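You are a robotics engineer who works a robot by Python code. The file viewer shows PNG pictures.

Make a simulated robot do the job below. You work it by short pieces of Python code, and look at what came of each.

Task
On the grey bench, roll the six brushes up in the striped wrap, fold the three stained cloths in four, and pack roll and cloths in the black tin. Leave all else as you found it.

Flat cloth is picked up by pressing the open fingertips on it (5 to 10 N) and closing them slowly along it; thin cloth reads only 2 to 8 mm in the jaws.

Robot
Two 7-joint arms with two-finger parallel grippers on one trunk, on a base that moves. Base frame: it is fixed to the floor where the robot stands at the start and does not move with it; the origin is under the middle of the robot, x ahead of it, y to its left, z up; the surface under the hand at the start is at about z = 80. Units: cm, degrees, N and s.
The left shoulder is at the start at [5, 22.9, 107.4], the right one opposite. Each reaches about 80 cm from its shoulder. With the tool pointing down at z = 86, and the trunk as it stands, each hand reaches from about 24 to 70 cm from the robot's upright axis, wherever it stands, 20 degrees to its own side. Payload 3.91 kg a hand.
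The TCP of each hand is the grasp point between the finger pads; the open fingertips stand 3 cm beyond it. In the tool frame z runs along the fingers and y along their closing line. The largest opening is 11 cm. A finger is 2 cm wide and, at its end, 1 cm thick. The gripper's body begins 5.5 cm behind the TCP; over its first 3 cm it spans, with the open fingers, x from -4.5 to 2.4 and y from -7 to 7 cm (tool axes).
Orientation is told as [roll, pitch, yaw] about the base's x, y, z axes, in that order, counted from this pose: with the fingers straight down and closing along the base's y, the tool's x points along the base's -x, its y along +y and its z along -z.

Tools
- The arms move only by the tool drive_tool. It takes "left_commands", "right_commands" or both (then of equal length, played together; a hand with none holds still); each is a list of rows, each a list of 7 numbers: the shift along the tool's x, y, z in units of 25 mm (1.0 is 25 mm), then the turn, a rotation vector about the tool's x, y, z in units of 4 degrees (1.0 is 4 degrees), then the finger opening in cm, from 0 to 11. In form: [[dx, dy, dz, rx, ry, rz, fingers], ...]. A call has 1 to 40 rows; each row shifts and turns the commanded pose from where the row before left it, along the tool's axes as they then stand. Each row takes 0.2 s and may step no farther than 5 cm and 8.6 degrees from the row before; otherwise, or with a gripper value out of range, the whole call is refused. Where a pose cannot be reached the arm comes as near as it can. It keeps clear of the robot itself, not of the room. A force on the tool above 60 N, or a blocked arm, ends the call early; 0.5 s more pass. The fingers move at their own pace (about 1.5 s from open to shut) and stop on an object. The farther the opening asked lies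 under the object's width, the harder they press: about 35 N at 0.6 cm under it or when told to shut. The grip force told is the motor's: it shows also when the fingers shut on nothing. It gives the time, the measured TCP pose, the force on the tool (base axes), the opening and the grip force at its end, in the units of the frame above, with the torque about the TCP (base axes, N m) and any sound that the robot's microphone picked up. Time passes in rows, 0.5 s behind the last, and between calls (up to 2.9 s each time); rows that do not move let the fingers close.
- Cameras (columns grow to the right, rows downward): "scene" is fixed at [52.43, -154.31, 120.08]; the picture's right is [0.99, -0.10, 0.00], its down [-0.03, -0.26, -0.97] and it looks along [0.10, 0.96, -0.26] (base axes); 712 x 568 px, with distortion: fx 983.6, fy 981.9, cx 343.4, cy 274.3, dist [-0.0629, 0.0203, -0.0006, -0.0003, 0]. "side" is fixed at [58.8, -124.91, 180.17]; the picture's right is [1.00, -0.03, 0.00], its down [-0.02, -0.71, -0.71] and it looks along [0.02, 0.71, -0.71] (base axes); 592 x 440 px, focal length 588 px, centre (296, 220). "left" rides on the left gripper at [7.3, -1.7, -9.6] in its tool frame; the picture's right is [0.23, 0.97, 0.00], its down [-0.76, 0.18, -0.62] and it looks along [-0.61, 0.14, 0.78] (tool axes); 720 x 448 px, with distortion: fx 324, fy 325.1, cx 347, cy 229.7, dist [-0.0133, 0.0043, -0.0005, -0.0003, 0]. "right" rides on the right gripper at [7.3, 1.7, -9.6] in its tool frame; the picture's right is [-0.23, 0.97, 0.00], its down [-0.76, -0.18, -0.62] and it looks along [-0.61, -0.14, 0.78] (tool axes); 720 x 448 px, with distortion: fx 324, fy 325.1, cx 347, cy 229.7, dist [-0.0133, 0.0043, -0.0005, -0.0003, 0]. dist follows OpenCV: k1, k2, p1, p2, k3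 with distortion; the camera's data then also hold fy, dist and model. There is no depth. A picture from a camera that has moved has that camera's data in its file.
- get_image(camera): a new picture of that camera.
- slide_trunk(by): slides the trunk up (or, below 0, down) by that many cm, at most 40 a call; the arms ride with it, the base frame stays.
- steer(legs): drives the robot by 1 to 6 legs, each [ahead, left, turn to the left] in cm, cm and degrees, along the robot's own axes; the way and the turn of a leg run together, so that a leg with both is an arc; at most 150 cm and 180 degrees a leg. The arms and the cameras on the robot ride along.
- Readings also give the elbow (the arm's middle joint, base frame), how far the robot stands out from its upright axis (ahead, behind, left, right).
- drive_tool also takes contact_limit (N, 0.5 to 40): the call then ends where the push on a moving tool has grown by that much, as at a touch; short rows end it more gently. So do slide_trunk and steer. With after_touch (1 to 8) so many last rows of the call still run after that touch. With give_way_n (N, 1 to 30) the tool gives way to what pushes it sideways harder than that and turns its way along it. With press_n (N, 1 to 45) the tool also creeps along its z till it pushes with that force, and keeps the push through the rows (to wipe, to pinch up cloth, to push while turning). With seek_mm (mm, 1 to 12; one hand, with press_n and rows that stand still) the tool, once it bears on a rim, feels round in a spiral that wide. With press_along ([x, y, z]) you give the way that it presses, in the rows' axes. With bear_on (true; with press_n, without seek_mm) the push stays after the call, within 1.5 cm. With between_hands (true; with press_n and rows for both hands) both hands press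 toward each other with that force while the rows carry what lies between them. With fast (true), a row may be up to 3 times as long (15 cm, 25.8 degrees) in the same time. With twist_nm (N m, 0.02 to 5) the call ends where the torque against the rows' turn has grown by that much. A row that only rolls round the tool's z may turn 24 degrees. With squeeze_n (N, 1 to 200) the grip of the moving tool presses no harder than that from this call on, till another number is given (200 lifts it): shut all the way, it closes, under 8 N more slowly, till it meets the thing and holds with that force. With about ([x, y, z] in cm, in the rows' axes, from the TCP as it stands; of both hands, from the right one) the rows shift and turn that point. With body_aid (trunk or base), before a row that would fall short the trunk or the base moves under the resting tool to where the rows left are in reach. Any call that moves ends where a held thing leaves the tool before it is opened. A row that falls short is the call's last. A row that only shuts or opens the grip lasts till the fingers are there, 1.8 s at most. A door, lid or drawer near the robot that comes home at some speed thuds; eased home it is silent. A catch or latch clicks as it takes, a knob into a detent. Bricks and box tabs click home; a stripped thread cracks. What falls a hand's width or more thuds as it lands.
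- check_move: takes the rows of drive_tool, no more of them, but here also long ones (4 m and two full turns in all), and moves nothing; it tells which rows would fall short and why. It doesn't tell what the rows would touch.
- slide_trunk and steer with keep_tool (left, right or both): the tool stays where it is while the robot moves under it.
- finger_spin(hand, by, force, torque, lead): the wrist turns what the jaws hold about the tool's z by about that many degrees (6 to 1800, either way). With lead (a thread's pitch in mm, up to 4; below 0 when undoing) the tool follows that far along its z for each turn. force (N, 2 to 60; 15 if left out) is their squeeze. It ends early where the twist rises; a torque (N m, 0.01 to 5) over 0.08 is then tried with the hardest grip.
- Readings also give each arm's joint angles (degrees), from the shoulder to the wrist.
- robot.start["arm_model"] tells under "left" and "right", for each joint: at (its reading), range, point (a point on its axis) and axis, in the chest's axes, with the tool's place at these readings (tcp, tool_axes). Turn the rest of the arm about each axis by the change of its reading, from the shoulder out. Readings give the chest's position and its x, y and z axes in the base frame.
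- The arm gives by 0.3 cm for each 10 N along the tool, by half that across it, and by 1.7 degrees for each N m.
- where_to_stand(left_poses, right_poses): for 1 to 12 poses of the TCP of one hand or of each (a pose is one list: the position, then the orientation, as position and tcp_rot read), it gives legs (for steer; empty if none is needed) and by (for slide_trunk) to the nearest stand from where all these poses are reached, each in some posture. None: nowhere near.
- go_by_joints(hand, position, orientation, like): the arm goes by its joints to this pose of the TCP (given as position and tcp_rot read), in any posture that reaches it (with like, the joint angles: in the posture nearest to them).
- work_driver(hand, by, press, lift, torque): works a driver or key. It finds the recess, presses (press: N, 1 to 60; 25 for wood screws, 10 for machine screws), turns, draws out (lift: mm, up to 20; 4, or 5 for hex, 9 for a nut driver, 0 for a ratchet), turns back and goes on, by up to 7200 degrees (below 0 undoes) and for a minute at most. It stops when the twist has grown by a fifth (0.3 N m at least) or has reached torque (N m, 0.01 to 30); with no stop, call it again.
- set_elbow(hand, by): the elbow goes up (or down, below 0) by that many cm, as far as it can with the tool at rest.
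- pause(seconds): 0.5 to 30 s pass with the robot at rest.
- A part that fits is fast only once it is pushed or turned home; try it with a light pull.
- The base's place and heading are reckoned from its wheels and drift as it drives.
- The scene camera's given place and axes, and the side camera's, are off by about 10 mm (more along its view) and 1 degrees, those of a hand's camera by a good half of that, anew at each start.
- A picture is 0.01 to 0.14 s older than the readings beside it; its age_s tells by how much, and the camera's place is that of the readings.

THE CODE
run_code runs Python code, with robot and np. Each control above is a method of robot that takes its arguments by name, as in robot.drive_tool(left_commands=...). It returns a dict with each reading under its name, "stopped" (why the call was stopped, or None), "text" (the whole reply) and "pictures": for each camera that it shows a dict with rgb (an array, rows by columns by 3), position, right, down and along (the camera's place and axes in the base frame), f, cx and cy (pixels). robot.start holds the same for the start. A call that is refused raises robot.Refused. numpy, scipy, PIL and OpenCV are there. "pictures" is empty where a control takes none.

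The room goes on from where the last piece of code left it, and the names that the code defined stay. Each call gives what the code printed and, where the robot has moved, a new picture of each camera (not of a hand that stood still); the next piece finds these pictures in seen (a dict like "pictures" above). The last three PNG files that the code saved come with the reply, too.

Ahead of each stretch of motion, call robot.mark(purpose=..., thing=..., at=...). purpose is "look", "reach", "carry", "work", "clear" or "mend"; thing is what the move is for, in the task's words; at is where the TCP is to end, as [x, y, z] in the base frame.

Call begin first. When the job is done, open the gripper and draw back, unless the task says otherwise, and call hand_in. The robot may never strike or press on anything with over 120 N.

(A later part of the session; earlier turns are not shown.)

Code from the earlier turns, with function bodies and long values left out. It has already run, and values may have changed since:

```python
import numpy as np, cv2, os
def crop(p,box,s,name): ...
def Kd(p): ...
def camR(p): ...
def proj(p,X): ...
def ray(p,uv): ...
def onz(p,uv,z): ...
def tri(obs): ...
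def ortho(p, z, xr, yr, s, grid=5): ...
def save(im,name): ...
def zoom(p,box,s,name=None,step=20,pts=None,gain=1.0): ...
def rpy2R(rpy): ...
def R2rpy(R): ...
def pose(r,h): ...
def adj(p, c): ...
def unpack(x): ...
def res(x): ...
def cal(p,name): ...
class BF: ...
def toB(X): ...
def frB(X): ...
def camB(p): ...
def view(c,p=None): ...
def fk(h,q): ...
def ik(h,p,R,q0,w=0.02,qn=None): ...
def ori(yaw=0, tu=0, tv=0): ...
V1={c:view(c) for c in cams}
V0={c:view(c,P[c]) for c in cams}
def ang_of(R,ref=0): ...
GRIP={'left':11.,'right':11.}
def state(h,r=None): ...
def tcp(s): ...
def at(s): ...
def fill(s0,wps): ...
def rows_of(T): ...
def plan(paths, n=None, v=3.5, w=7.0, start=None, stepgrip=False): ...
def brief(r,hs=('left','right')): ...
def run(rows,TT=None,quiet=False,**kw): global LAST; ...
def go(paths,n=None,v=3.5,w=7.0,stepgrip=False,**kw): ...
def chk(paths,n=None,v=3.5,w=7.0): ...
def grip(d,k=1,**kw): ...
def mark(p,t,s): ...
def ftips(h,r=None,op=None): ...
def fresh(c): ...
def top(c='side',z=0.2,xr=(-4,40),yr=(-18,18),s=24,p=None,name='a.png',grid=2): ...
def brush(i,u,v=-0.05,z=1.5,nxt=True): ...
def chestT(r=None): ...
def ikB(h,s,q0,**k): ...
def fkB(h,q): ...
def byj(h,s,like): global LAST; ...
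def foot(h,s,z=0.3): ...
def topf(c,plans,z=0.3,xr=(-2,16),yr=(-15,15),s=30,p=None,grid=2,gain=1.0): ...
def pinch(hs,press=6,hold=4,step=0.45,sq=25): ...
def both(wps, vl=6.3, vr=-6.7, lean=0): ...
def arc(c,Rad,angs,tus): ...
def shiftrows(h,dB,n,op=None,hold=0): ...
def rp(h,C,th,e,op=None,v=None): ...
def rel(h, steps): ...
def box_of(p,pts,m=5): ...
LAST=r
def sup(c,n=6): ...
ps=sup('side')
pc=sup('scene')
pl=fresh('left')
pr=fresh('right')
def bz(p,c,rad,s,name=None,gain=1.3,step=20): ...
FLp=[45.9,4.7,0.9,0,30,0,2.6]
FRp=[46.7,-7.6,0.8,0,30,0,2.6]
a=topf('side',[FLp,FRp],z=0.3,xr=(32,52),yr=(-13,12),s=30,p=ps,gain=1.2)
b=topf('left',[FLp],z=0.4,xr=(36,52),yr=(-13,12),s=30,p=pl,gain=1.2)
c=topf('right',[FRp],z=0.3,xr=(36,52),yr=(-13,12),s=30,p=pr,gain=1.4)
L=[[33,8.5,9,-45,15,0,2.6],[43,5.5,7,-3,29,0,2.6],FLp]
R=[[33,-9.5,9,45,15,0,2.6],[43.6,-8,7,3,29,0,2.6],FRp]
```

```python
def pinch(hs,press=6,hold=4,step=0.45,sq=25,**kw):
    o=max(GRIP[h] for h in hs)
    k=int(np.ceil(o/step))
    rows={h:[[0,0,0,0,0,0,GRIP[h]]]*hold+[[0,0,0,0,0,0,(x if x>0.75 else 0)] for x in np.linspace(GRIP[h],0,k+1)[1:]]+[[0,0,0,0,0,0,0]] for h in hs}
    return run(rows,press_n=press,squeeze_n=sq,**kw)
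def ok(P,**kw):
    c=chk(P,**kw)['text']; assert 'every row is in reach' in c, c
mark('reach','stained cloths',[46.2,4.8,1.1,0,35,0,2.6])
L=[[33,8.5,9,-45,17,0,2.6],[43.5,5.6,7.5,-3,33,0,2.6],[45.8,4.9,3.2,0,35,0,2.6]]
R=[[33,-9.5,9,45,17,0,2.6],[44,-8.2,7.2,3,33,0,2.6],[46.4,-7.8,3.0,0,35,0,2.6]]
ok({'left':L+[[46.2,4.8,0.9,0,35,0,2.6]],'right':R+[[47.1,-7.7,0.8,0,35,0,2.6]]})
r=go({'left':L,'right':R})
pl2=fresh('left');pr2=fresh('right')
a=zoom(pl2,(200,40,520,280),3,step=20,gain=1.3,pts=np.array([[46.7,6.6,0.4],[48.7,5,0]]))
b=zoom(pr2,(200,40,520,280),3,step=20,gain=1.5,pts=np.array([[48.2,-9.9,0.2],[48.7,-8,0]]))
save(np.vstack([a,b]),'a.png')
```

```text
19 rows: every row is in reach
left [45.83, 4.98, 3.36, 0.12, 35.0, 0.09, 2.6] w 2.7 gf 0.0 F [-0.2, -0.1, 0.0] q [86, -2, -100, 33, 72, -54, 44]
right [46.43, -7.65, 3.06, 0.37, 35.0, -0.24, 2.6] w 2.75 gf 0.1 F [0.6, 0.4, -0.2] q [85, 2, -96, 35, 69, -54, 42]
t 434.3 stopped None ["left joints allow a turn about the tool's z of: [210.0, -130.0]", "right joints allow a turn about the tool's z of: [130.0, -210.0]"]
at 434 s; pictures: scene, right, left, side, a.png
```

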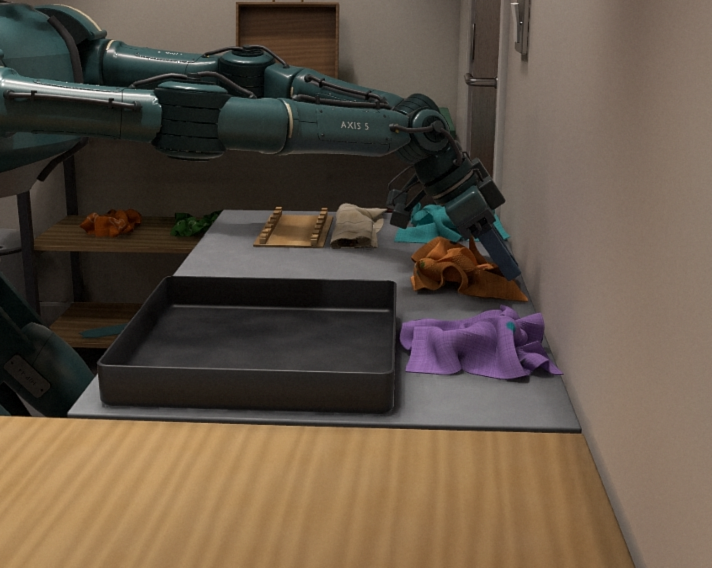

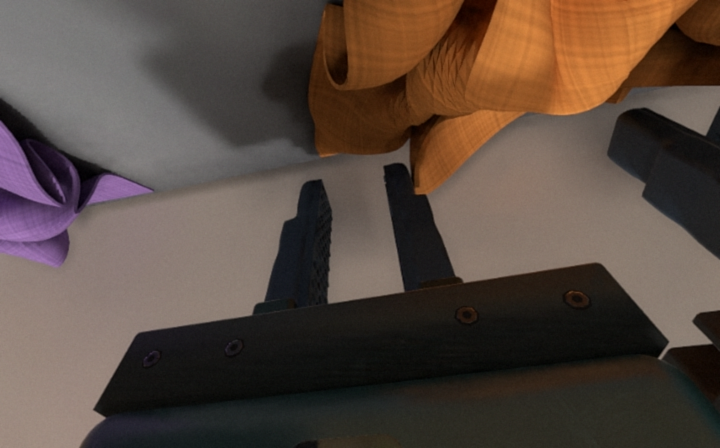

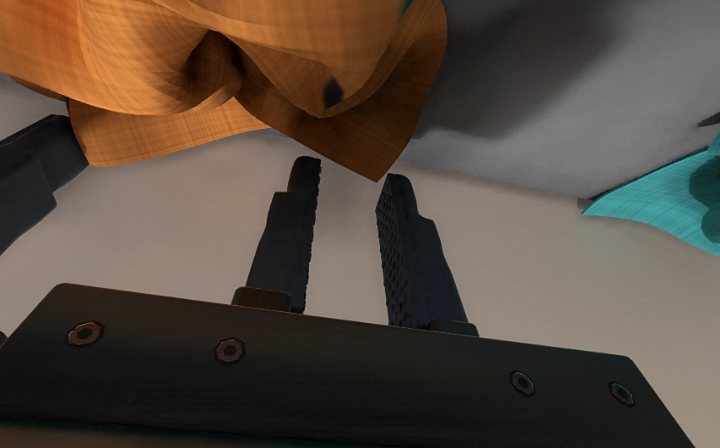

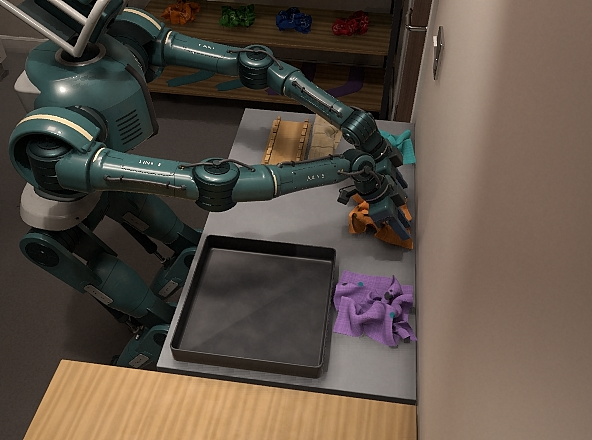

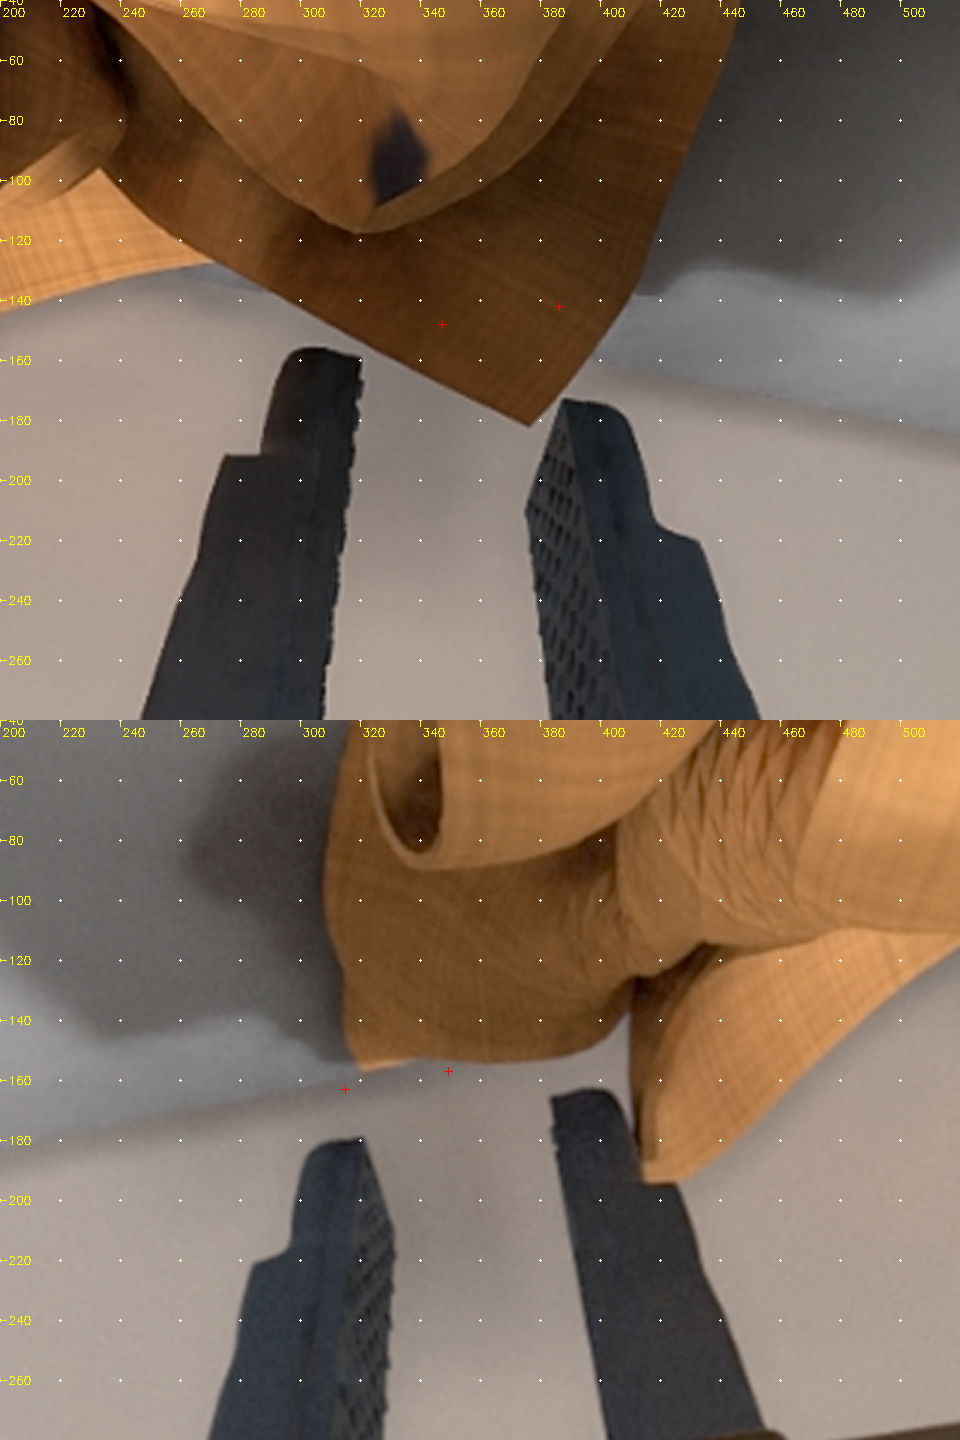

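```python
zoom(pr,(20,170,100,230),10,'a.png',step=10,gain=1.5)
print(tri([(pr,(32.5,187.5)),(pr2,(320,156.5))]))
for z in (0.1,0.3): print(z,onz(pr2,(320,156.5),z),onz(pr,(32.5,187.5),z),onz(pl,(639,222),z+0.2))
print('wall',onz(pr2,(260,171),0),onz(pl2,(440,171),0))
```

```text
(array([48.37747061, -9.64395966, -0.28373335]), [array([-0.4,  0.5]), array([-0.4, -0.6])])
0.1 [[47.7900583 -9.5022084  0.1      ]] [[47.8453899  -9.79386581  0.1       ]] [[46.43731316  6.55179851  0.3       ]]
0.3 [[47.44888282 -9.42962743  0.3       ]] [[47.59633665 -9.86049069  0.3       ]] [[46.17683175  6.65117393  0.5       ]]
wall [[ 48.13786022 -13.17841641   0.        ]] [[49.01229022 10.50575954  0.        ]]
at 434 s; pictures: a.png
```

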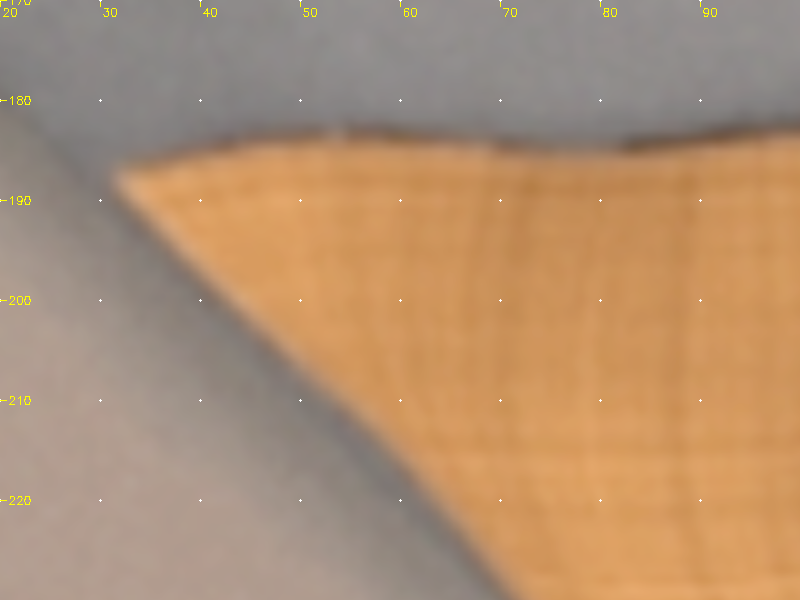

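```python
L=[[46.15,4.65,1.25,0,32,0,2.6]]; R=[[47.05,-7.6,0.95,0,35,0,2.6]]
ok({'left':L,'right':R})
r=go({'left':L,'right':R},n=[5],contact_limit=4)
print(state('left'),state('right'))
assert state('left')[2]<1.6 and state('right')[2]<1.4
Rm=tcp(state('right'))[1]
r=pinch(['left','right'],press=5.5,hold=5,press_along=list(Rm.T@np.array([0,0,-1.])))
ps=fresh('side');pc=fresh('scene')
zoom(pc,(400,210,540,310),7,'a.png',step=0,gain=1.3)
zoom(ps,(340,170,425,256),9,'b.png',step=0,gain=1.3)
```

```text
2 rows: every row is in reach
left [46.11, 4.66, 1.19, 0.21, 32.3, -0.17, 2.6] w 2.7 gf 0.0 F [-0.5, -0.2, 0.0] q [83, -9, -96, 17, 76, -54, 33]
right [47.01, -7.66, 0.99, 0.04, 35.1, 0.13, 2.6] w 2.75 gf 0.2 F [0.6, 0.3, -0.2] q [82, -1, -95, 28, 70, -52, 38]
t 435.8 stopped None ["left joints allow a turn about the tool's z of: [200.0, -140.0]", "right joints allow a turn about the tool's z of: [130.0, -210.0]"]
[46.10705015  4.66083965  1.19424926  0.21131616 32.3008601  -0.16641018
  2.6       ] [ 4.70136300e+01 -7.66012377e+00  9.85554586e-01  4.09075874e-02
  3.50999183e+01  1.28750235e-01  2.60000000e+00]
left [46.13, 4.56, 0.72, -0.04, 32.5, -0.33, 0.0] w 0.22 gf 21.7 F [-0.2, -1.1, 5.8] q [82, -12, -95, 12, 76, -52, 30]
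right [47.05, -7.64, 0.45, 0.04, 35.4, 0.23, 0.0] w 0.19 gf 21.2 F [0.1, -0.4, 5.4] q [82, -2, -94, 26, 69, -50, 37]
t 438.9 stopped None ["left joints allow a turn about the tool's z of: [200.0, -140.0]", "right joints allow a turn about the tool's z of: [130.0, -210.0]"]
at 439 s; pictures: scene, right, left, side, a.png, b.png
```

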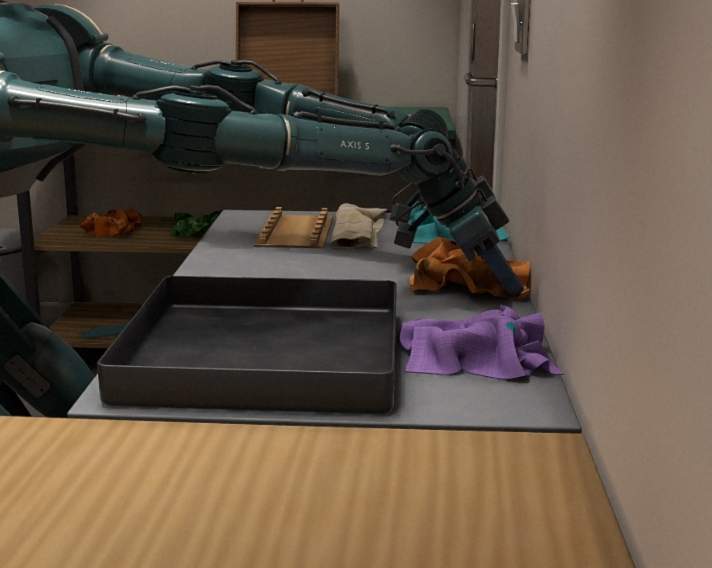

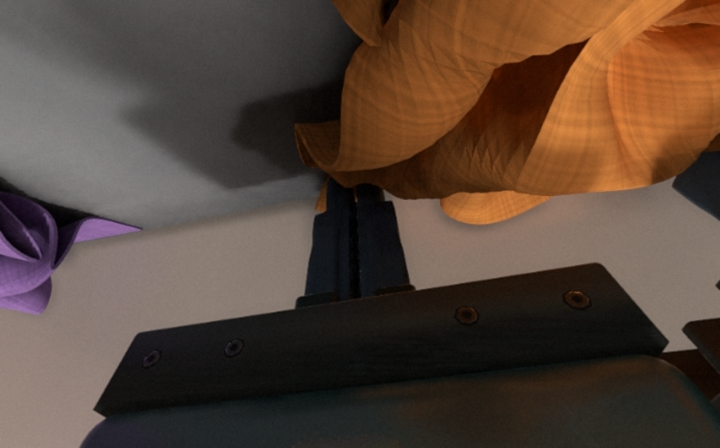

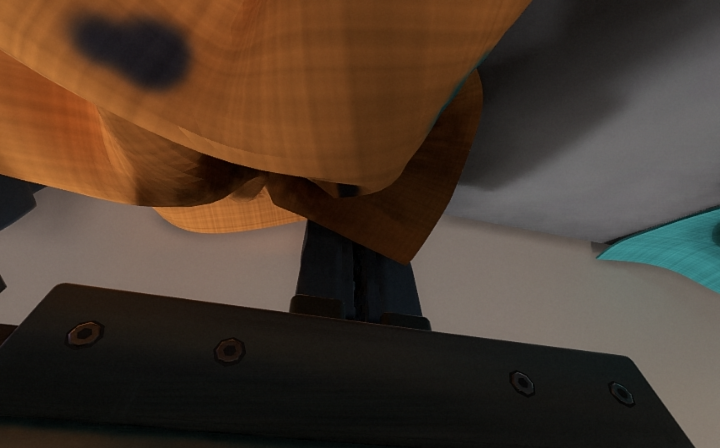

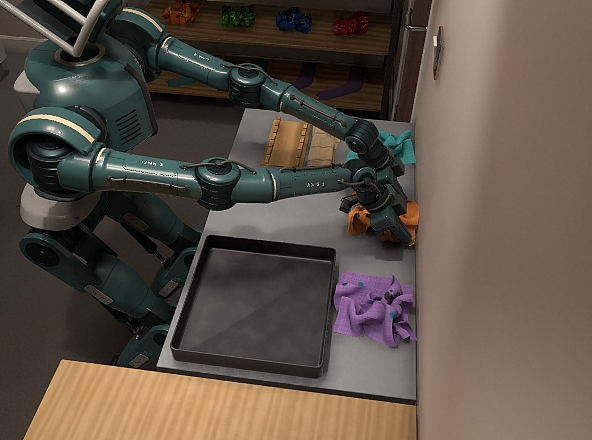

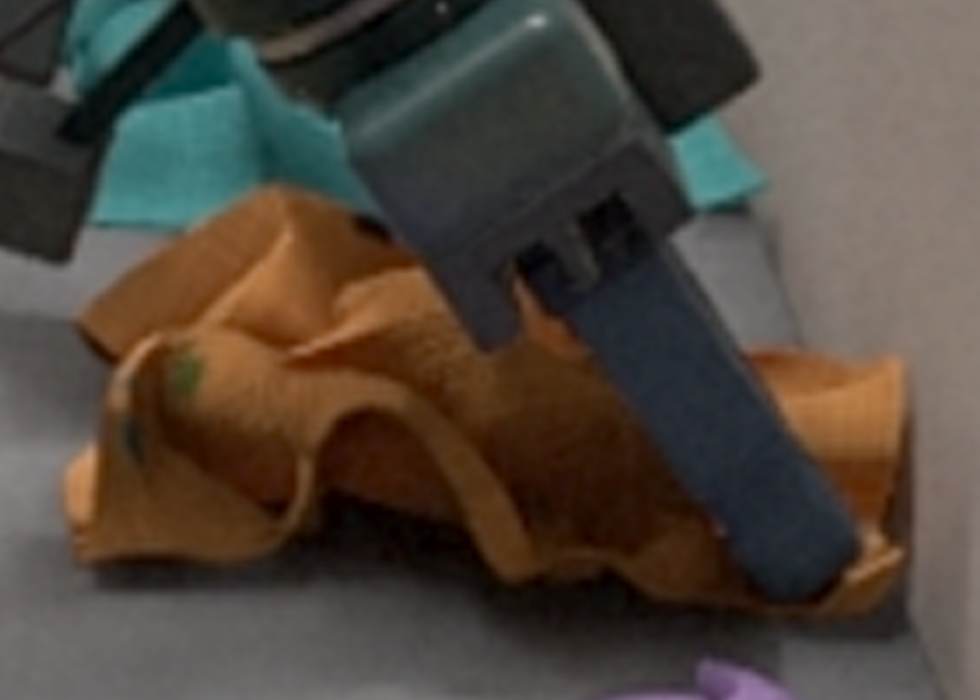

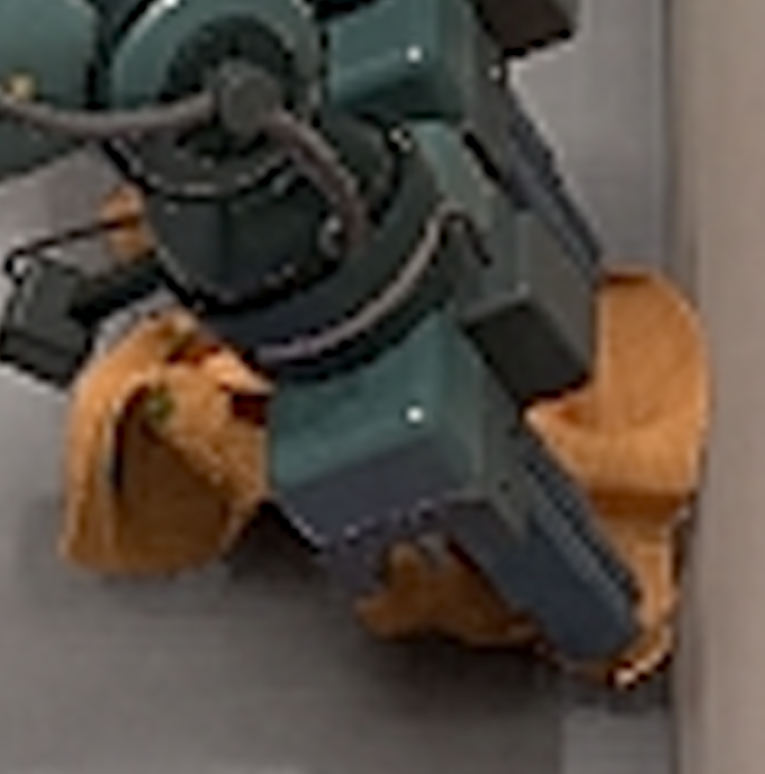

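```python
mark('work','stained cloths',[40,7.6,27,0,28,0,0])
L=[[45.3,4.8,4,0,32,0,0],[43,6.2,14,0,30,0,0],[40.5,7.6,27,0,28,0,0]]
R=[[46,-7.8,3.8,0,34,0,0],[43,-8.4,14,0,30,0,0],[40.5,-8.9,27,0,28,0,0]]
ok({'left':L,'right':R})
r=go({'left':L,'right':R},n=[3,4,6])
ps=fresh('side');pc=fresh('scene');pl=fresh('left');pr=fresh('right')
zoom(pc,(360,60,560,310),4,'a.png',step=20,gain=1.3)
save(np.vstack([pl['rgb'],pr['rgb']]),'b.png')
```

```text
12 rows: every row is in reach
left [40.49, 7.49, 26.76, 0.04, 28.1, 0.02, 0.0] w 0.22 gf 21.4 F [-0.4, -0.4, -0.2] q [108, 5, -87, 41, 82, -84, 36]
right [40.59, -8.99, 26.66, -0.31, 27.6, -0.16, 0.0] w 0.19 gf 20.9 F [0.7, 0.6, -0.4] q [107, 7, -85, 42, 80, -85, 36]
t 442.0 stopped None ["left joints allow a turn about the tool's z of: [200.0, -130.0]", "right joints allow a turn about the tool's z of: [140.0, -200.0]"]
at 442 s; pictures: scene, right, left, side, a.png, b.png
```

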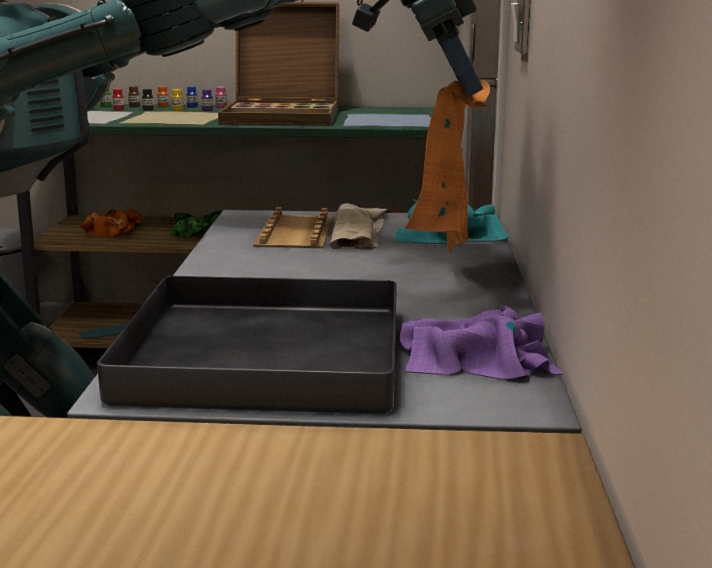

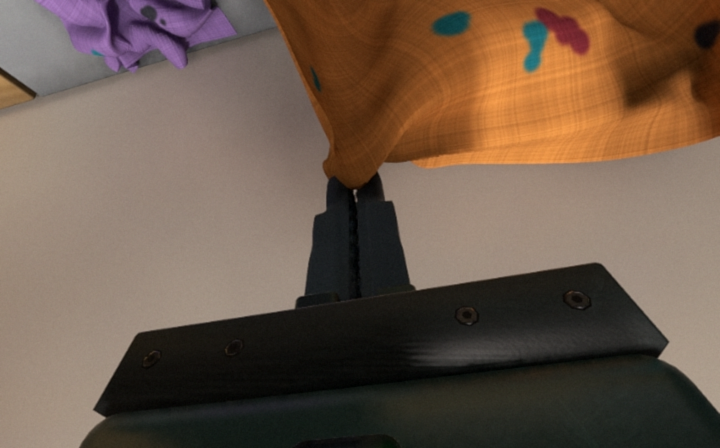

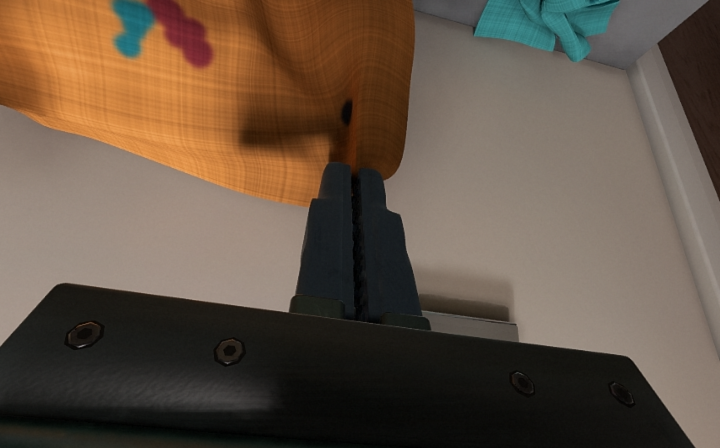

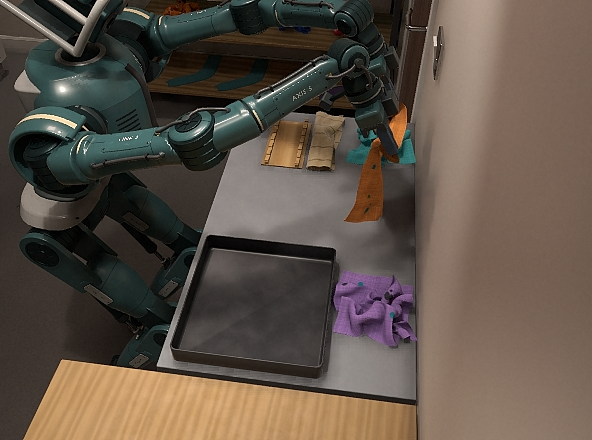

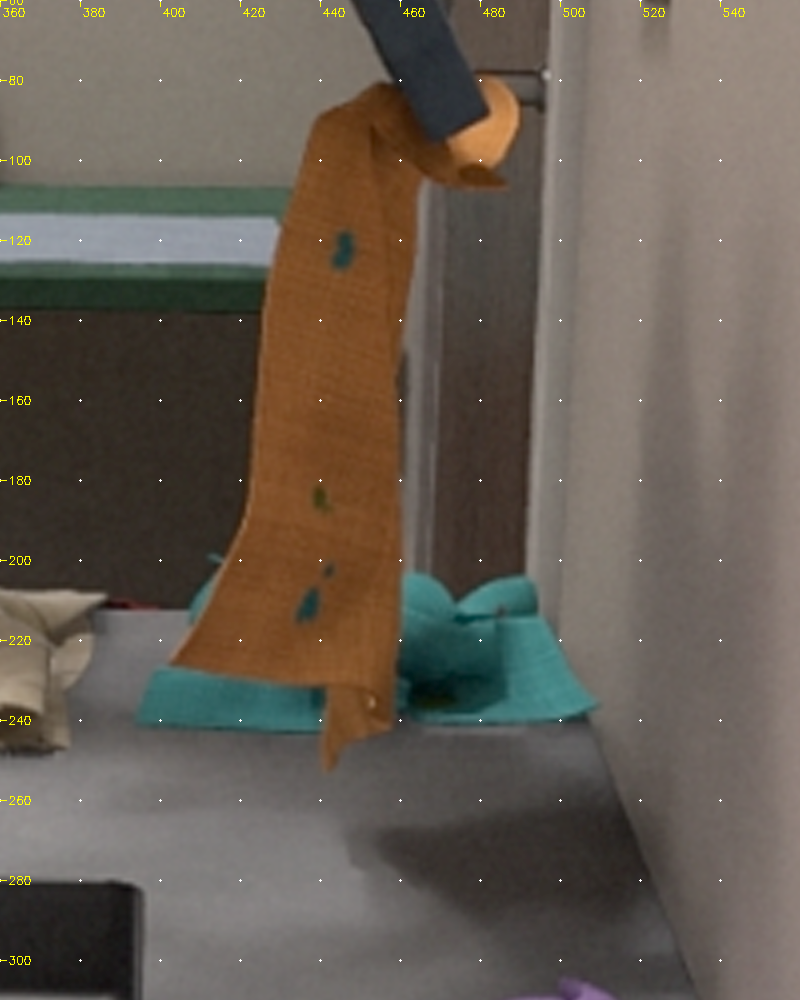

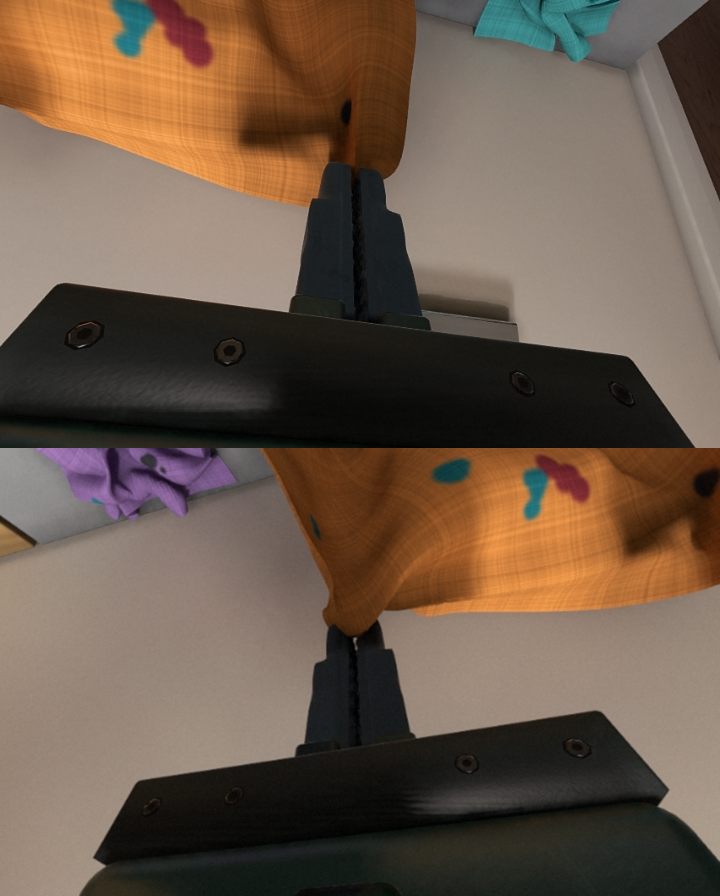

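```python
f0=np.array(LAST['left_ft_force'])-np.array(LAST['right_ft_force'])
r=go({'left':[[40.5,9.2,26.7,0,28,0,0]],'right':[[40.5,-10.6,26.7,0,28,0,0]]},n=[8],contact_limit=1.5)
print(f0,np.array(r['left_ft_force'])-np.array(r['right_ft_force']))
ps=fresh('side');pc=fresh('scene');pl=fresh('left');pr=fresh('right')
save(np.hstack([zoom(pc,(380,60,520,280),4.5,step=20,gain=1.3),zoom(ps,(330,90,425,240),6.6,step=10,gain=1.3)]),'a.png')
```

```text
left [40.54, 8.3, 26.68, 0.04, 27.6, -0.08, 0.0] w 0.22 gf 21.7 F [-0.8, -1.8, -0.2] q [108, 6, -87, 41, 82, -84, 36]
right [40.52, -9.63, 26.65, -0.31, 27.6, -0.06, 0.0] w 0.19 gf 21.3 F [0.6, 1.6, -0.4] q [107, 8, -85, 44, 80, -85, 36]
t 445.7 stopped stopped in row 6 (right hand): the force on the tool changed by as much as was asked; the commanded pose now lies on the row's line, as far along as the tool got ["left joints allow a turn about the tool's z of: [200.0, -140.0]", "right joints allow a turn about the tool's z of: [140.0, -200.0]", "stopped in row 6 (right hand): the force on the tool changed by as much as was asked; the commanded pose now lies on the row's line, as far along as the tool got"]
[-1.3 -0.8  0.2] [-2.  -3.1  0.2]
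at 446 s; pictures: scene, right, left, side, a.png
```

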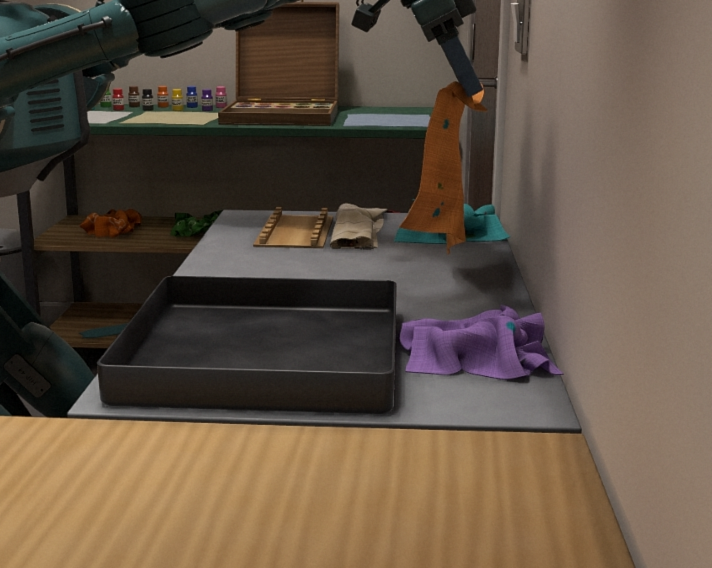

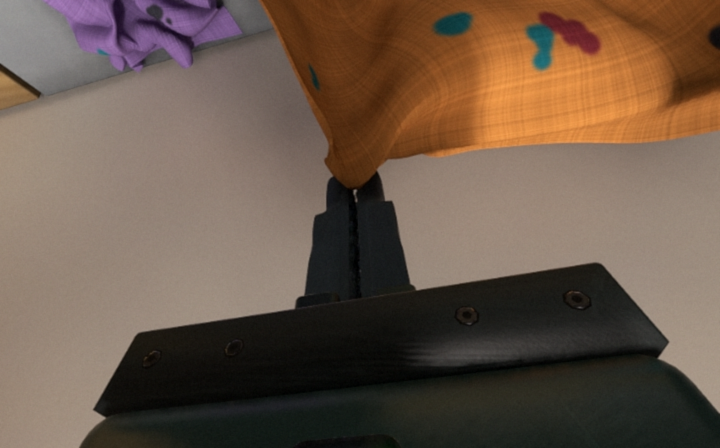

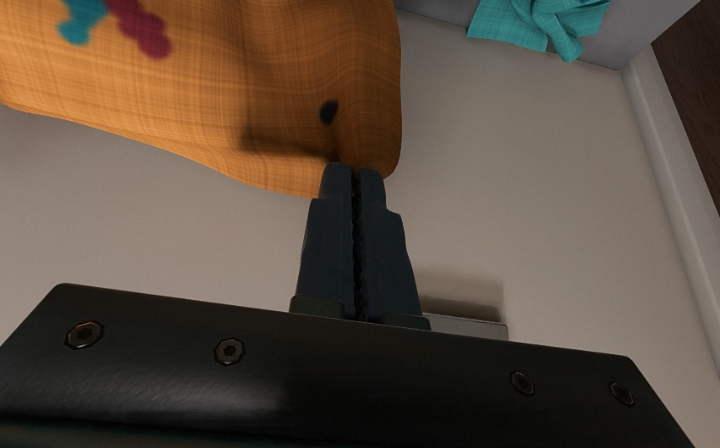

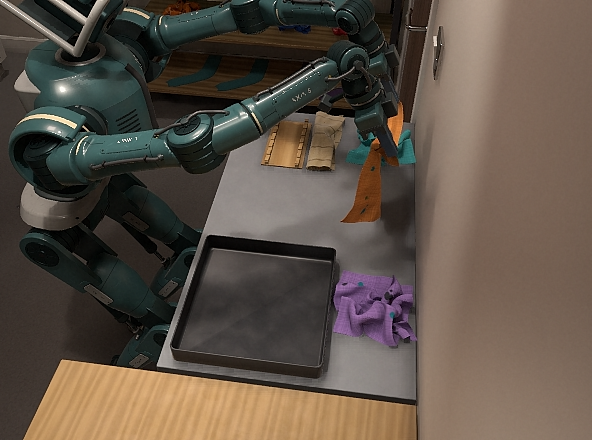

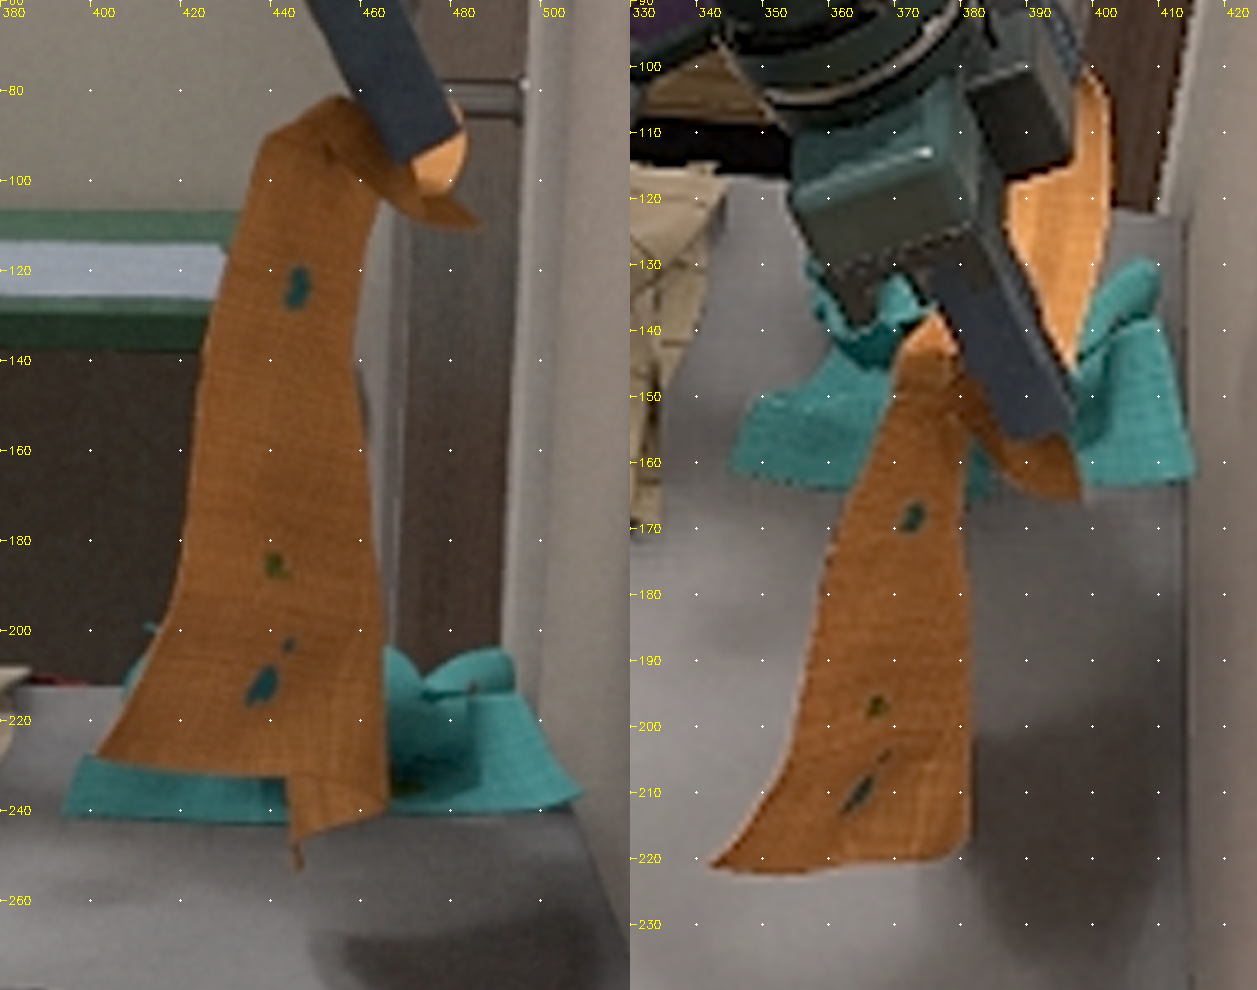

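```python
for nm,a,b in [('R corner',(401,227.5),(342,221)),('bend',(466,238),(381,218)),('stain1',(446,124),(373,168.5)),('stain2',(440.5,186),(367.3,197)),('stain3',(438,212),(364.5,210)),('top tip',(487,110.5),(398.5,166)),('shoulder',(438,91),(370,145)),('edge mid',(420,187),(355,200))]:
    X,e=tri([(pc,a),(ps,b)]); print(nm,X.round(1),np.round(e,1).tolist())
for v in (4,8,11): 
    d=proj(pc,np.array([[u,v,z] for u in np.arange(34,42,0.25) for z in np.arange(2,9,0.25)])); G=np.array([[u,v,z] for u in np.arange(34,42,0.25) for z in np.arange(2,9,0.25)])
    print(v,G[np.linalg.norm(d-[446,253],axis=1).argmin()])
```

```text
R corner [ 31.9 -14.2  10.7] [[0.8, 0.0], [-0.4, -0.1]]
bend [40.3 -9.6  8.3] [[0.8, -0.0], [-0.5, -0.1]]
stain1 [ 37.2 -10.7  23.1] [[0.4, -0.0], [-0.2, -0.0]]
stain2 [ 36.8 -10.9  15.3] [[0.5, -0.0], [-0.3, -0.1]]
stain3 [ 36.5 -11.6  12.1] [[0.4, -0.0], [-0.3, -0.0]]
top tip [ 42.1 -11.4  24.9] [[0.3, -0.0], [-0.2, -0.0]]
shoulder [36.1 -8.  26.9] [[-0.0, -0.0], [0.0, 0.0]]
edge mid [ 34.2 -12.3  15.5] [[0.8, 0.0], [-0.5, -0.1]]
4 [38.25  4.    2.5 ]
8 [38.5  8.   2. ]
11 [38.75 11.    2.  ]
at 446 s; pictures: none, as the robot has not moved
```

```python
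def two(wps,vl,vr,yl=0,yr=0,op=0):
    return {'left':[[w[0],vl,w[1],yl,w[2],0,(w[3] if len(w)>3 else op)] for w in wps],'right':[[w[0],vr,w[1],yr,w[2],0,(w[3] if len(w)>3 else op)] for w in wps]}
W=[(22,28,18),(4,27.5,10),(-0.5,23.5,10),(3,19.5,14),(13,14.5,24),(24,7.5,32),(32.5,2.2,35)]
P=two(W,9.3,-8.3)
print(chk(P)['text'])
```

```text
29 rows: every row is in reach
every row is in reach
at 447 s; pictures: scene, side
```

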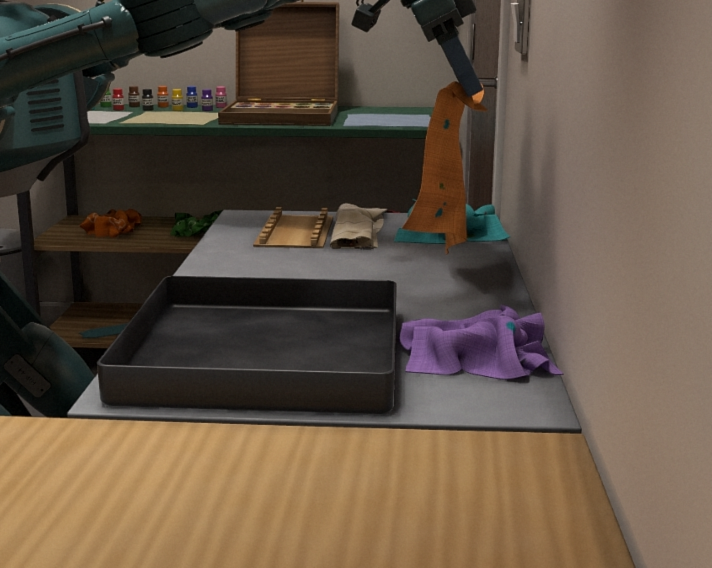

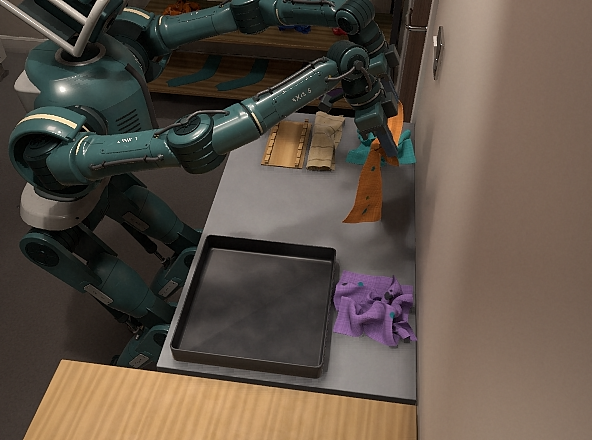

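```python
W=[(22,28,24),(4,27.5,19),(-0.5,23.5,18),(3,19.5,20),(16,13,28)]
P=two(W,9.3,-8.3); ok(P)
mark('work','stained cloths',[32.5,9.3,1.5,0,35,0,0])
r=go(P,n=[6,6,4,4,6])
ps=fresh('side');pc=fresh('scene');pl=fresh('left');pr=fresh('right')
zoom(pc,(130,130,360,310),4.5,'a.png',step=0,gain=1.3)
top(p=ps,z=0.3,xr=(-6,34),yr=(-18,18),s=22,name='b.png',grid=2)
```

```text
23 rows: every row is in reach
left [16.12, 9.35, 12.94, 0.04, 27.9, 0.52, 0.0] w 0.19 gf 21.1 F [-0.7, -0.8, -0.3] q [104, 35, -96, 123, 73, -86, 90]
right [16.16, -8.49, 12.89, 0.13, 28.2, 0.17, 0.0] w 0.19 gf 21.7 F [0.5, 1.0, -0.3] q [102, 34, -94, 123, 72, -87, 90]
t 452.8 stopped None ["left joints allow a turn about the tool's z of: [260.0, -90.0]", "right joints allow a turn about the tool's z of: [90.0, -260.0]"]
at 453 s; pictures: scene, right, left, side, a.png, b.png
```

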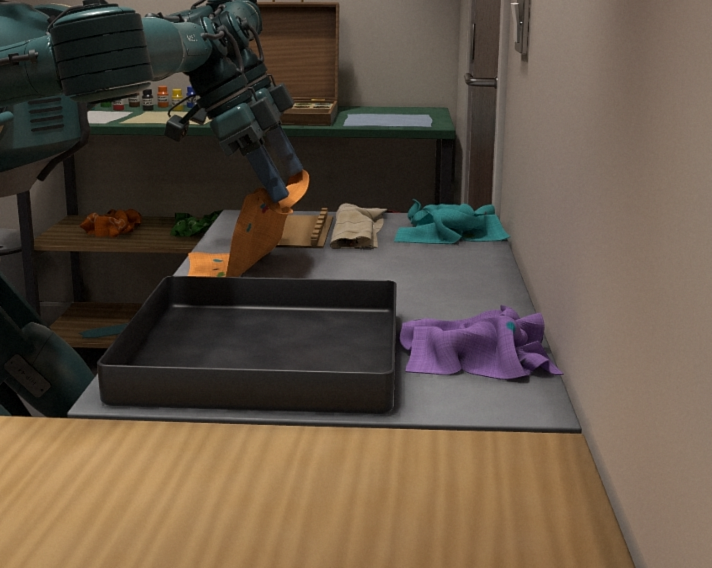

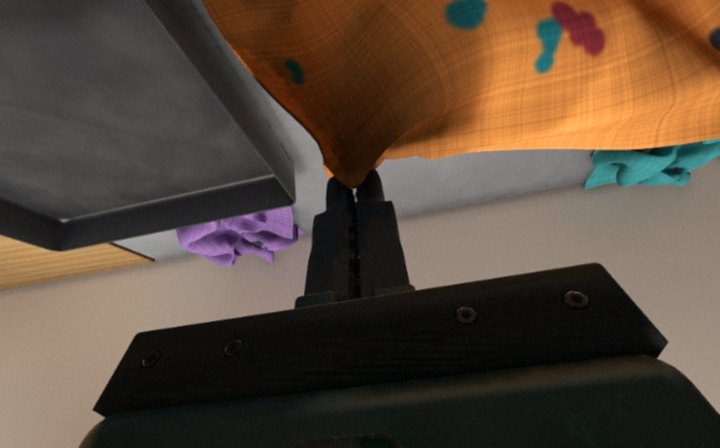

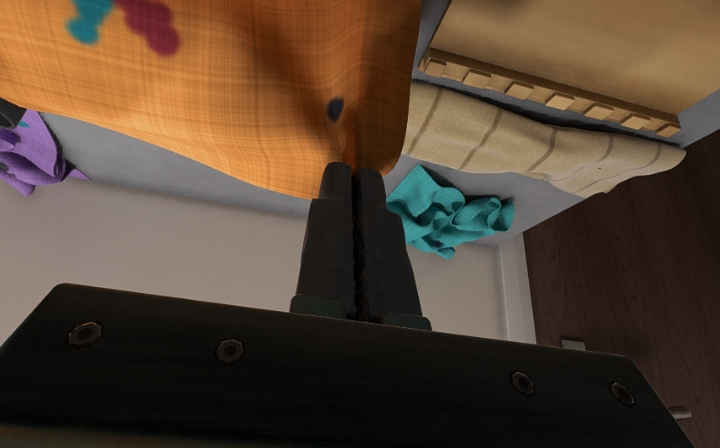

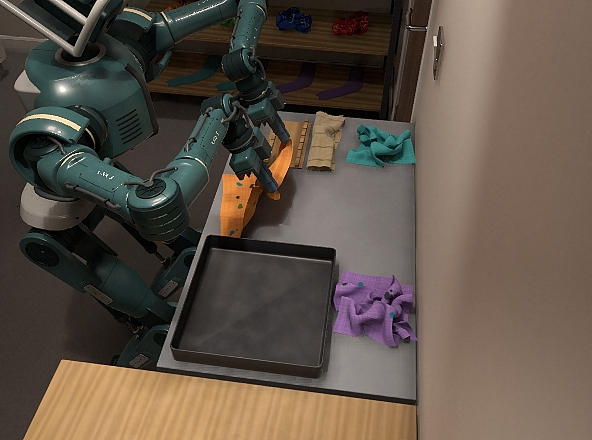

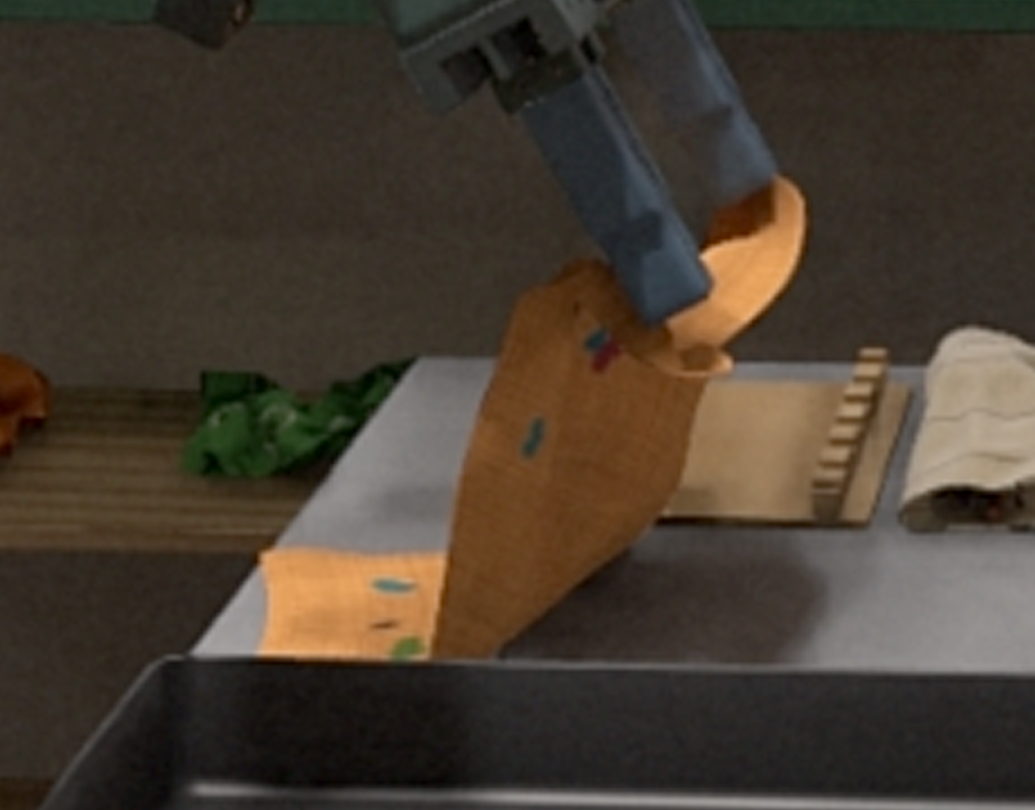

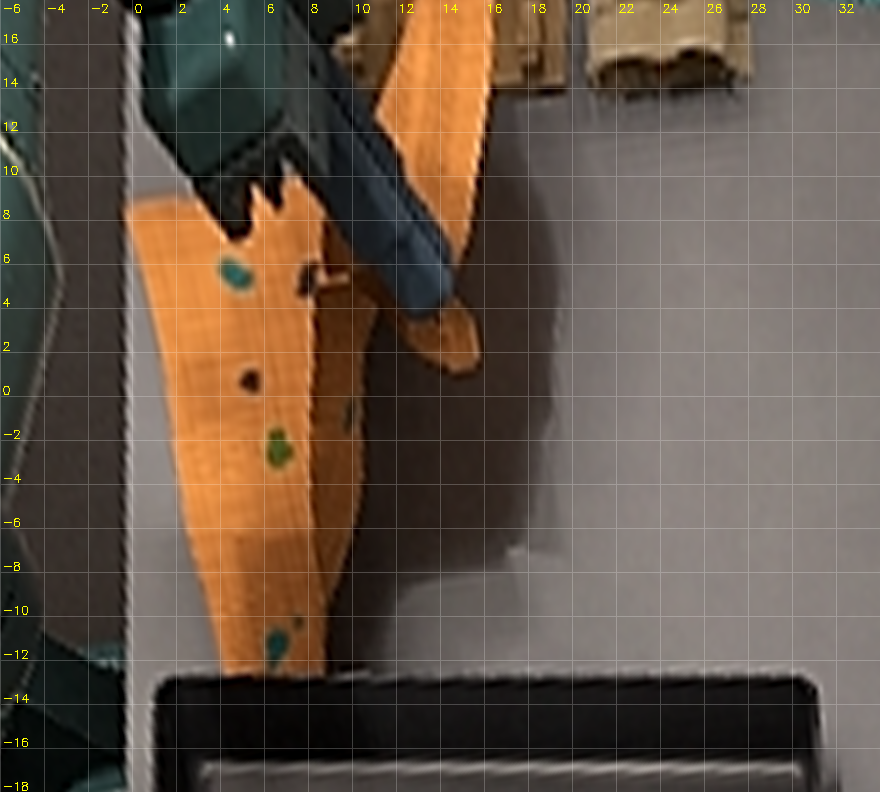

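```python
W=[(25,7.5,32),(33,1.7,35)]
P=two(W,10.0,-7.5); ok(P)
r=go(P,n=[5,6])
ps=fresh('side');pc=fresh('scene');pl=fresh('left');pr=fresh('right')
zoom(pc,(170,170,450,310),4,'a.png',step=0,gain=1.3)
top(p=ps,z=0.3,xr=(-2,38),yr=(-18,18),s=22,name='b.png',grid=2)
```

```text
8 rows: every row is in reach
left [33.02, 9.87, 1.78, -0.12, 34.9, -0.39, 0.0] w 0.19 gf 21.2 F [-0.6, -0.4, 0.1] q [90, 26, -104, 89, 55, -63, 75]
right [33.0, -7.44, 1.73, 0.12, 34.9, -0.21, 0.0] w 0.19 gf 20.9 F [0.5, 0.5, -0.2] q [88, 23, -102, 87, 54, -66, 76]
t 455.3 stopped None ["left joints allow a turn about the tool's z of: [260.0, -170.0]", "right joints allow a turn about the tool's z of: [160.0, -260.0]"]
at 455 s; pictures: scene, right, left, side, a.png, b.png
```

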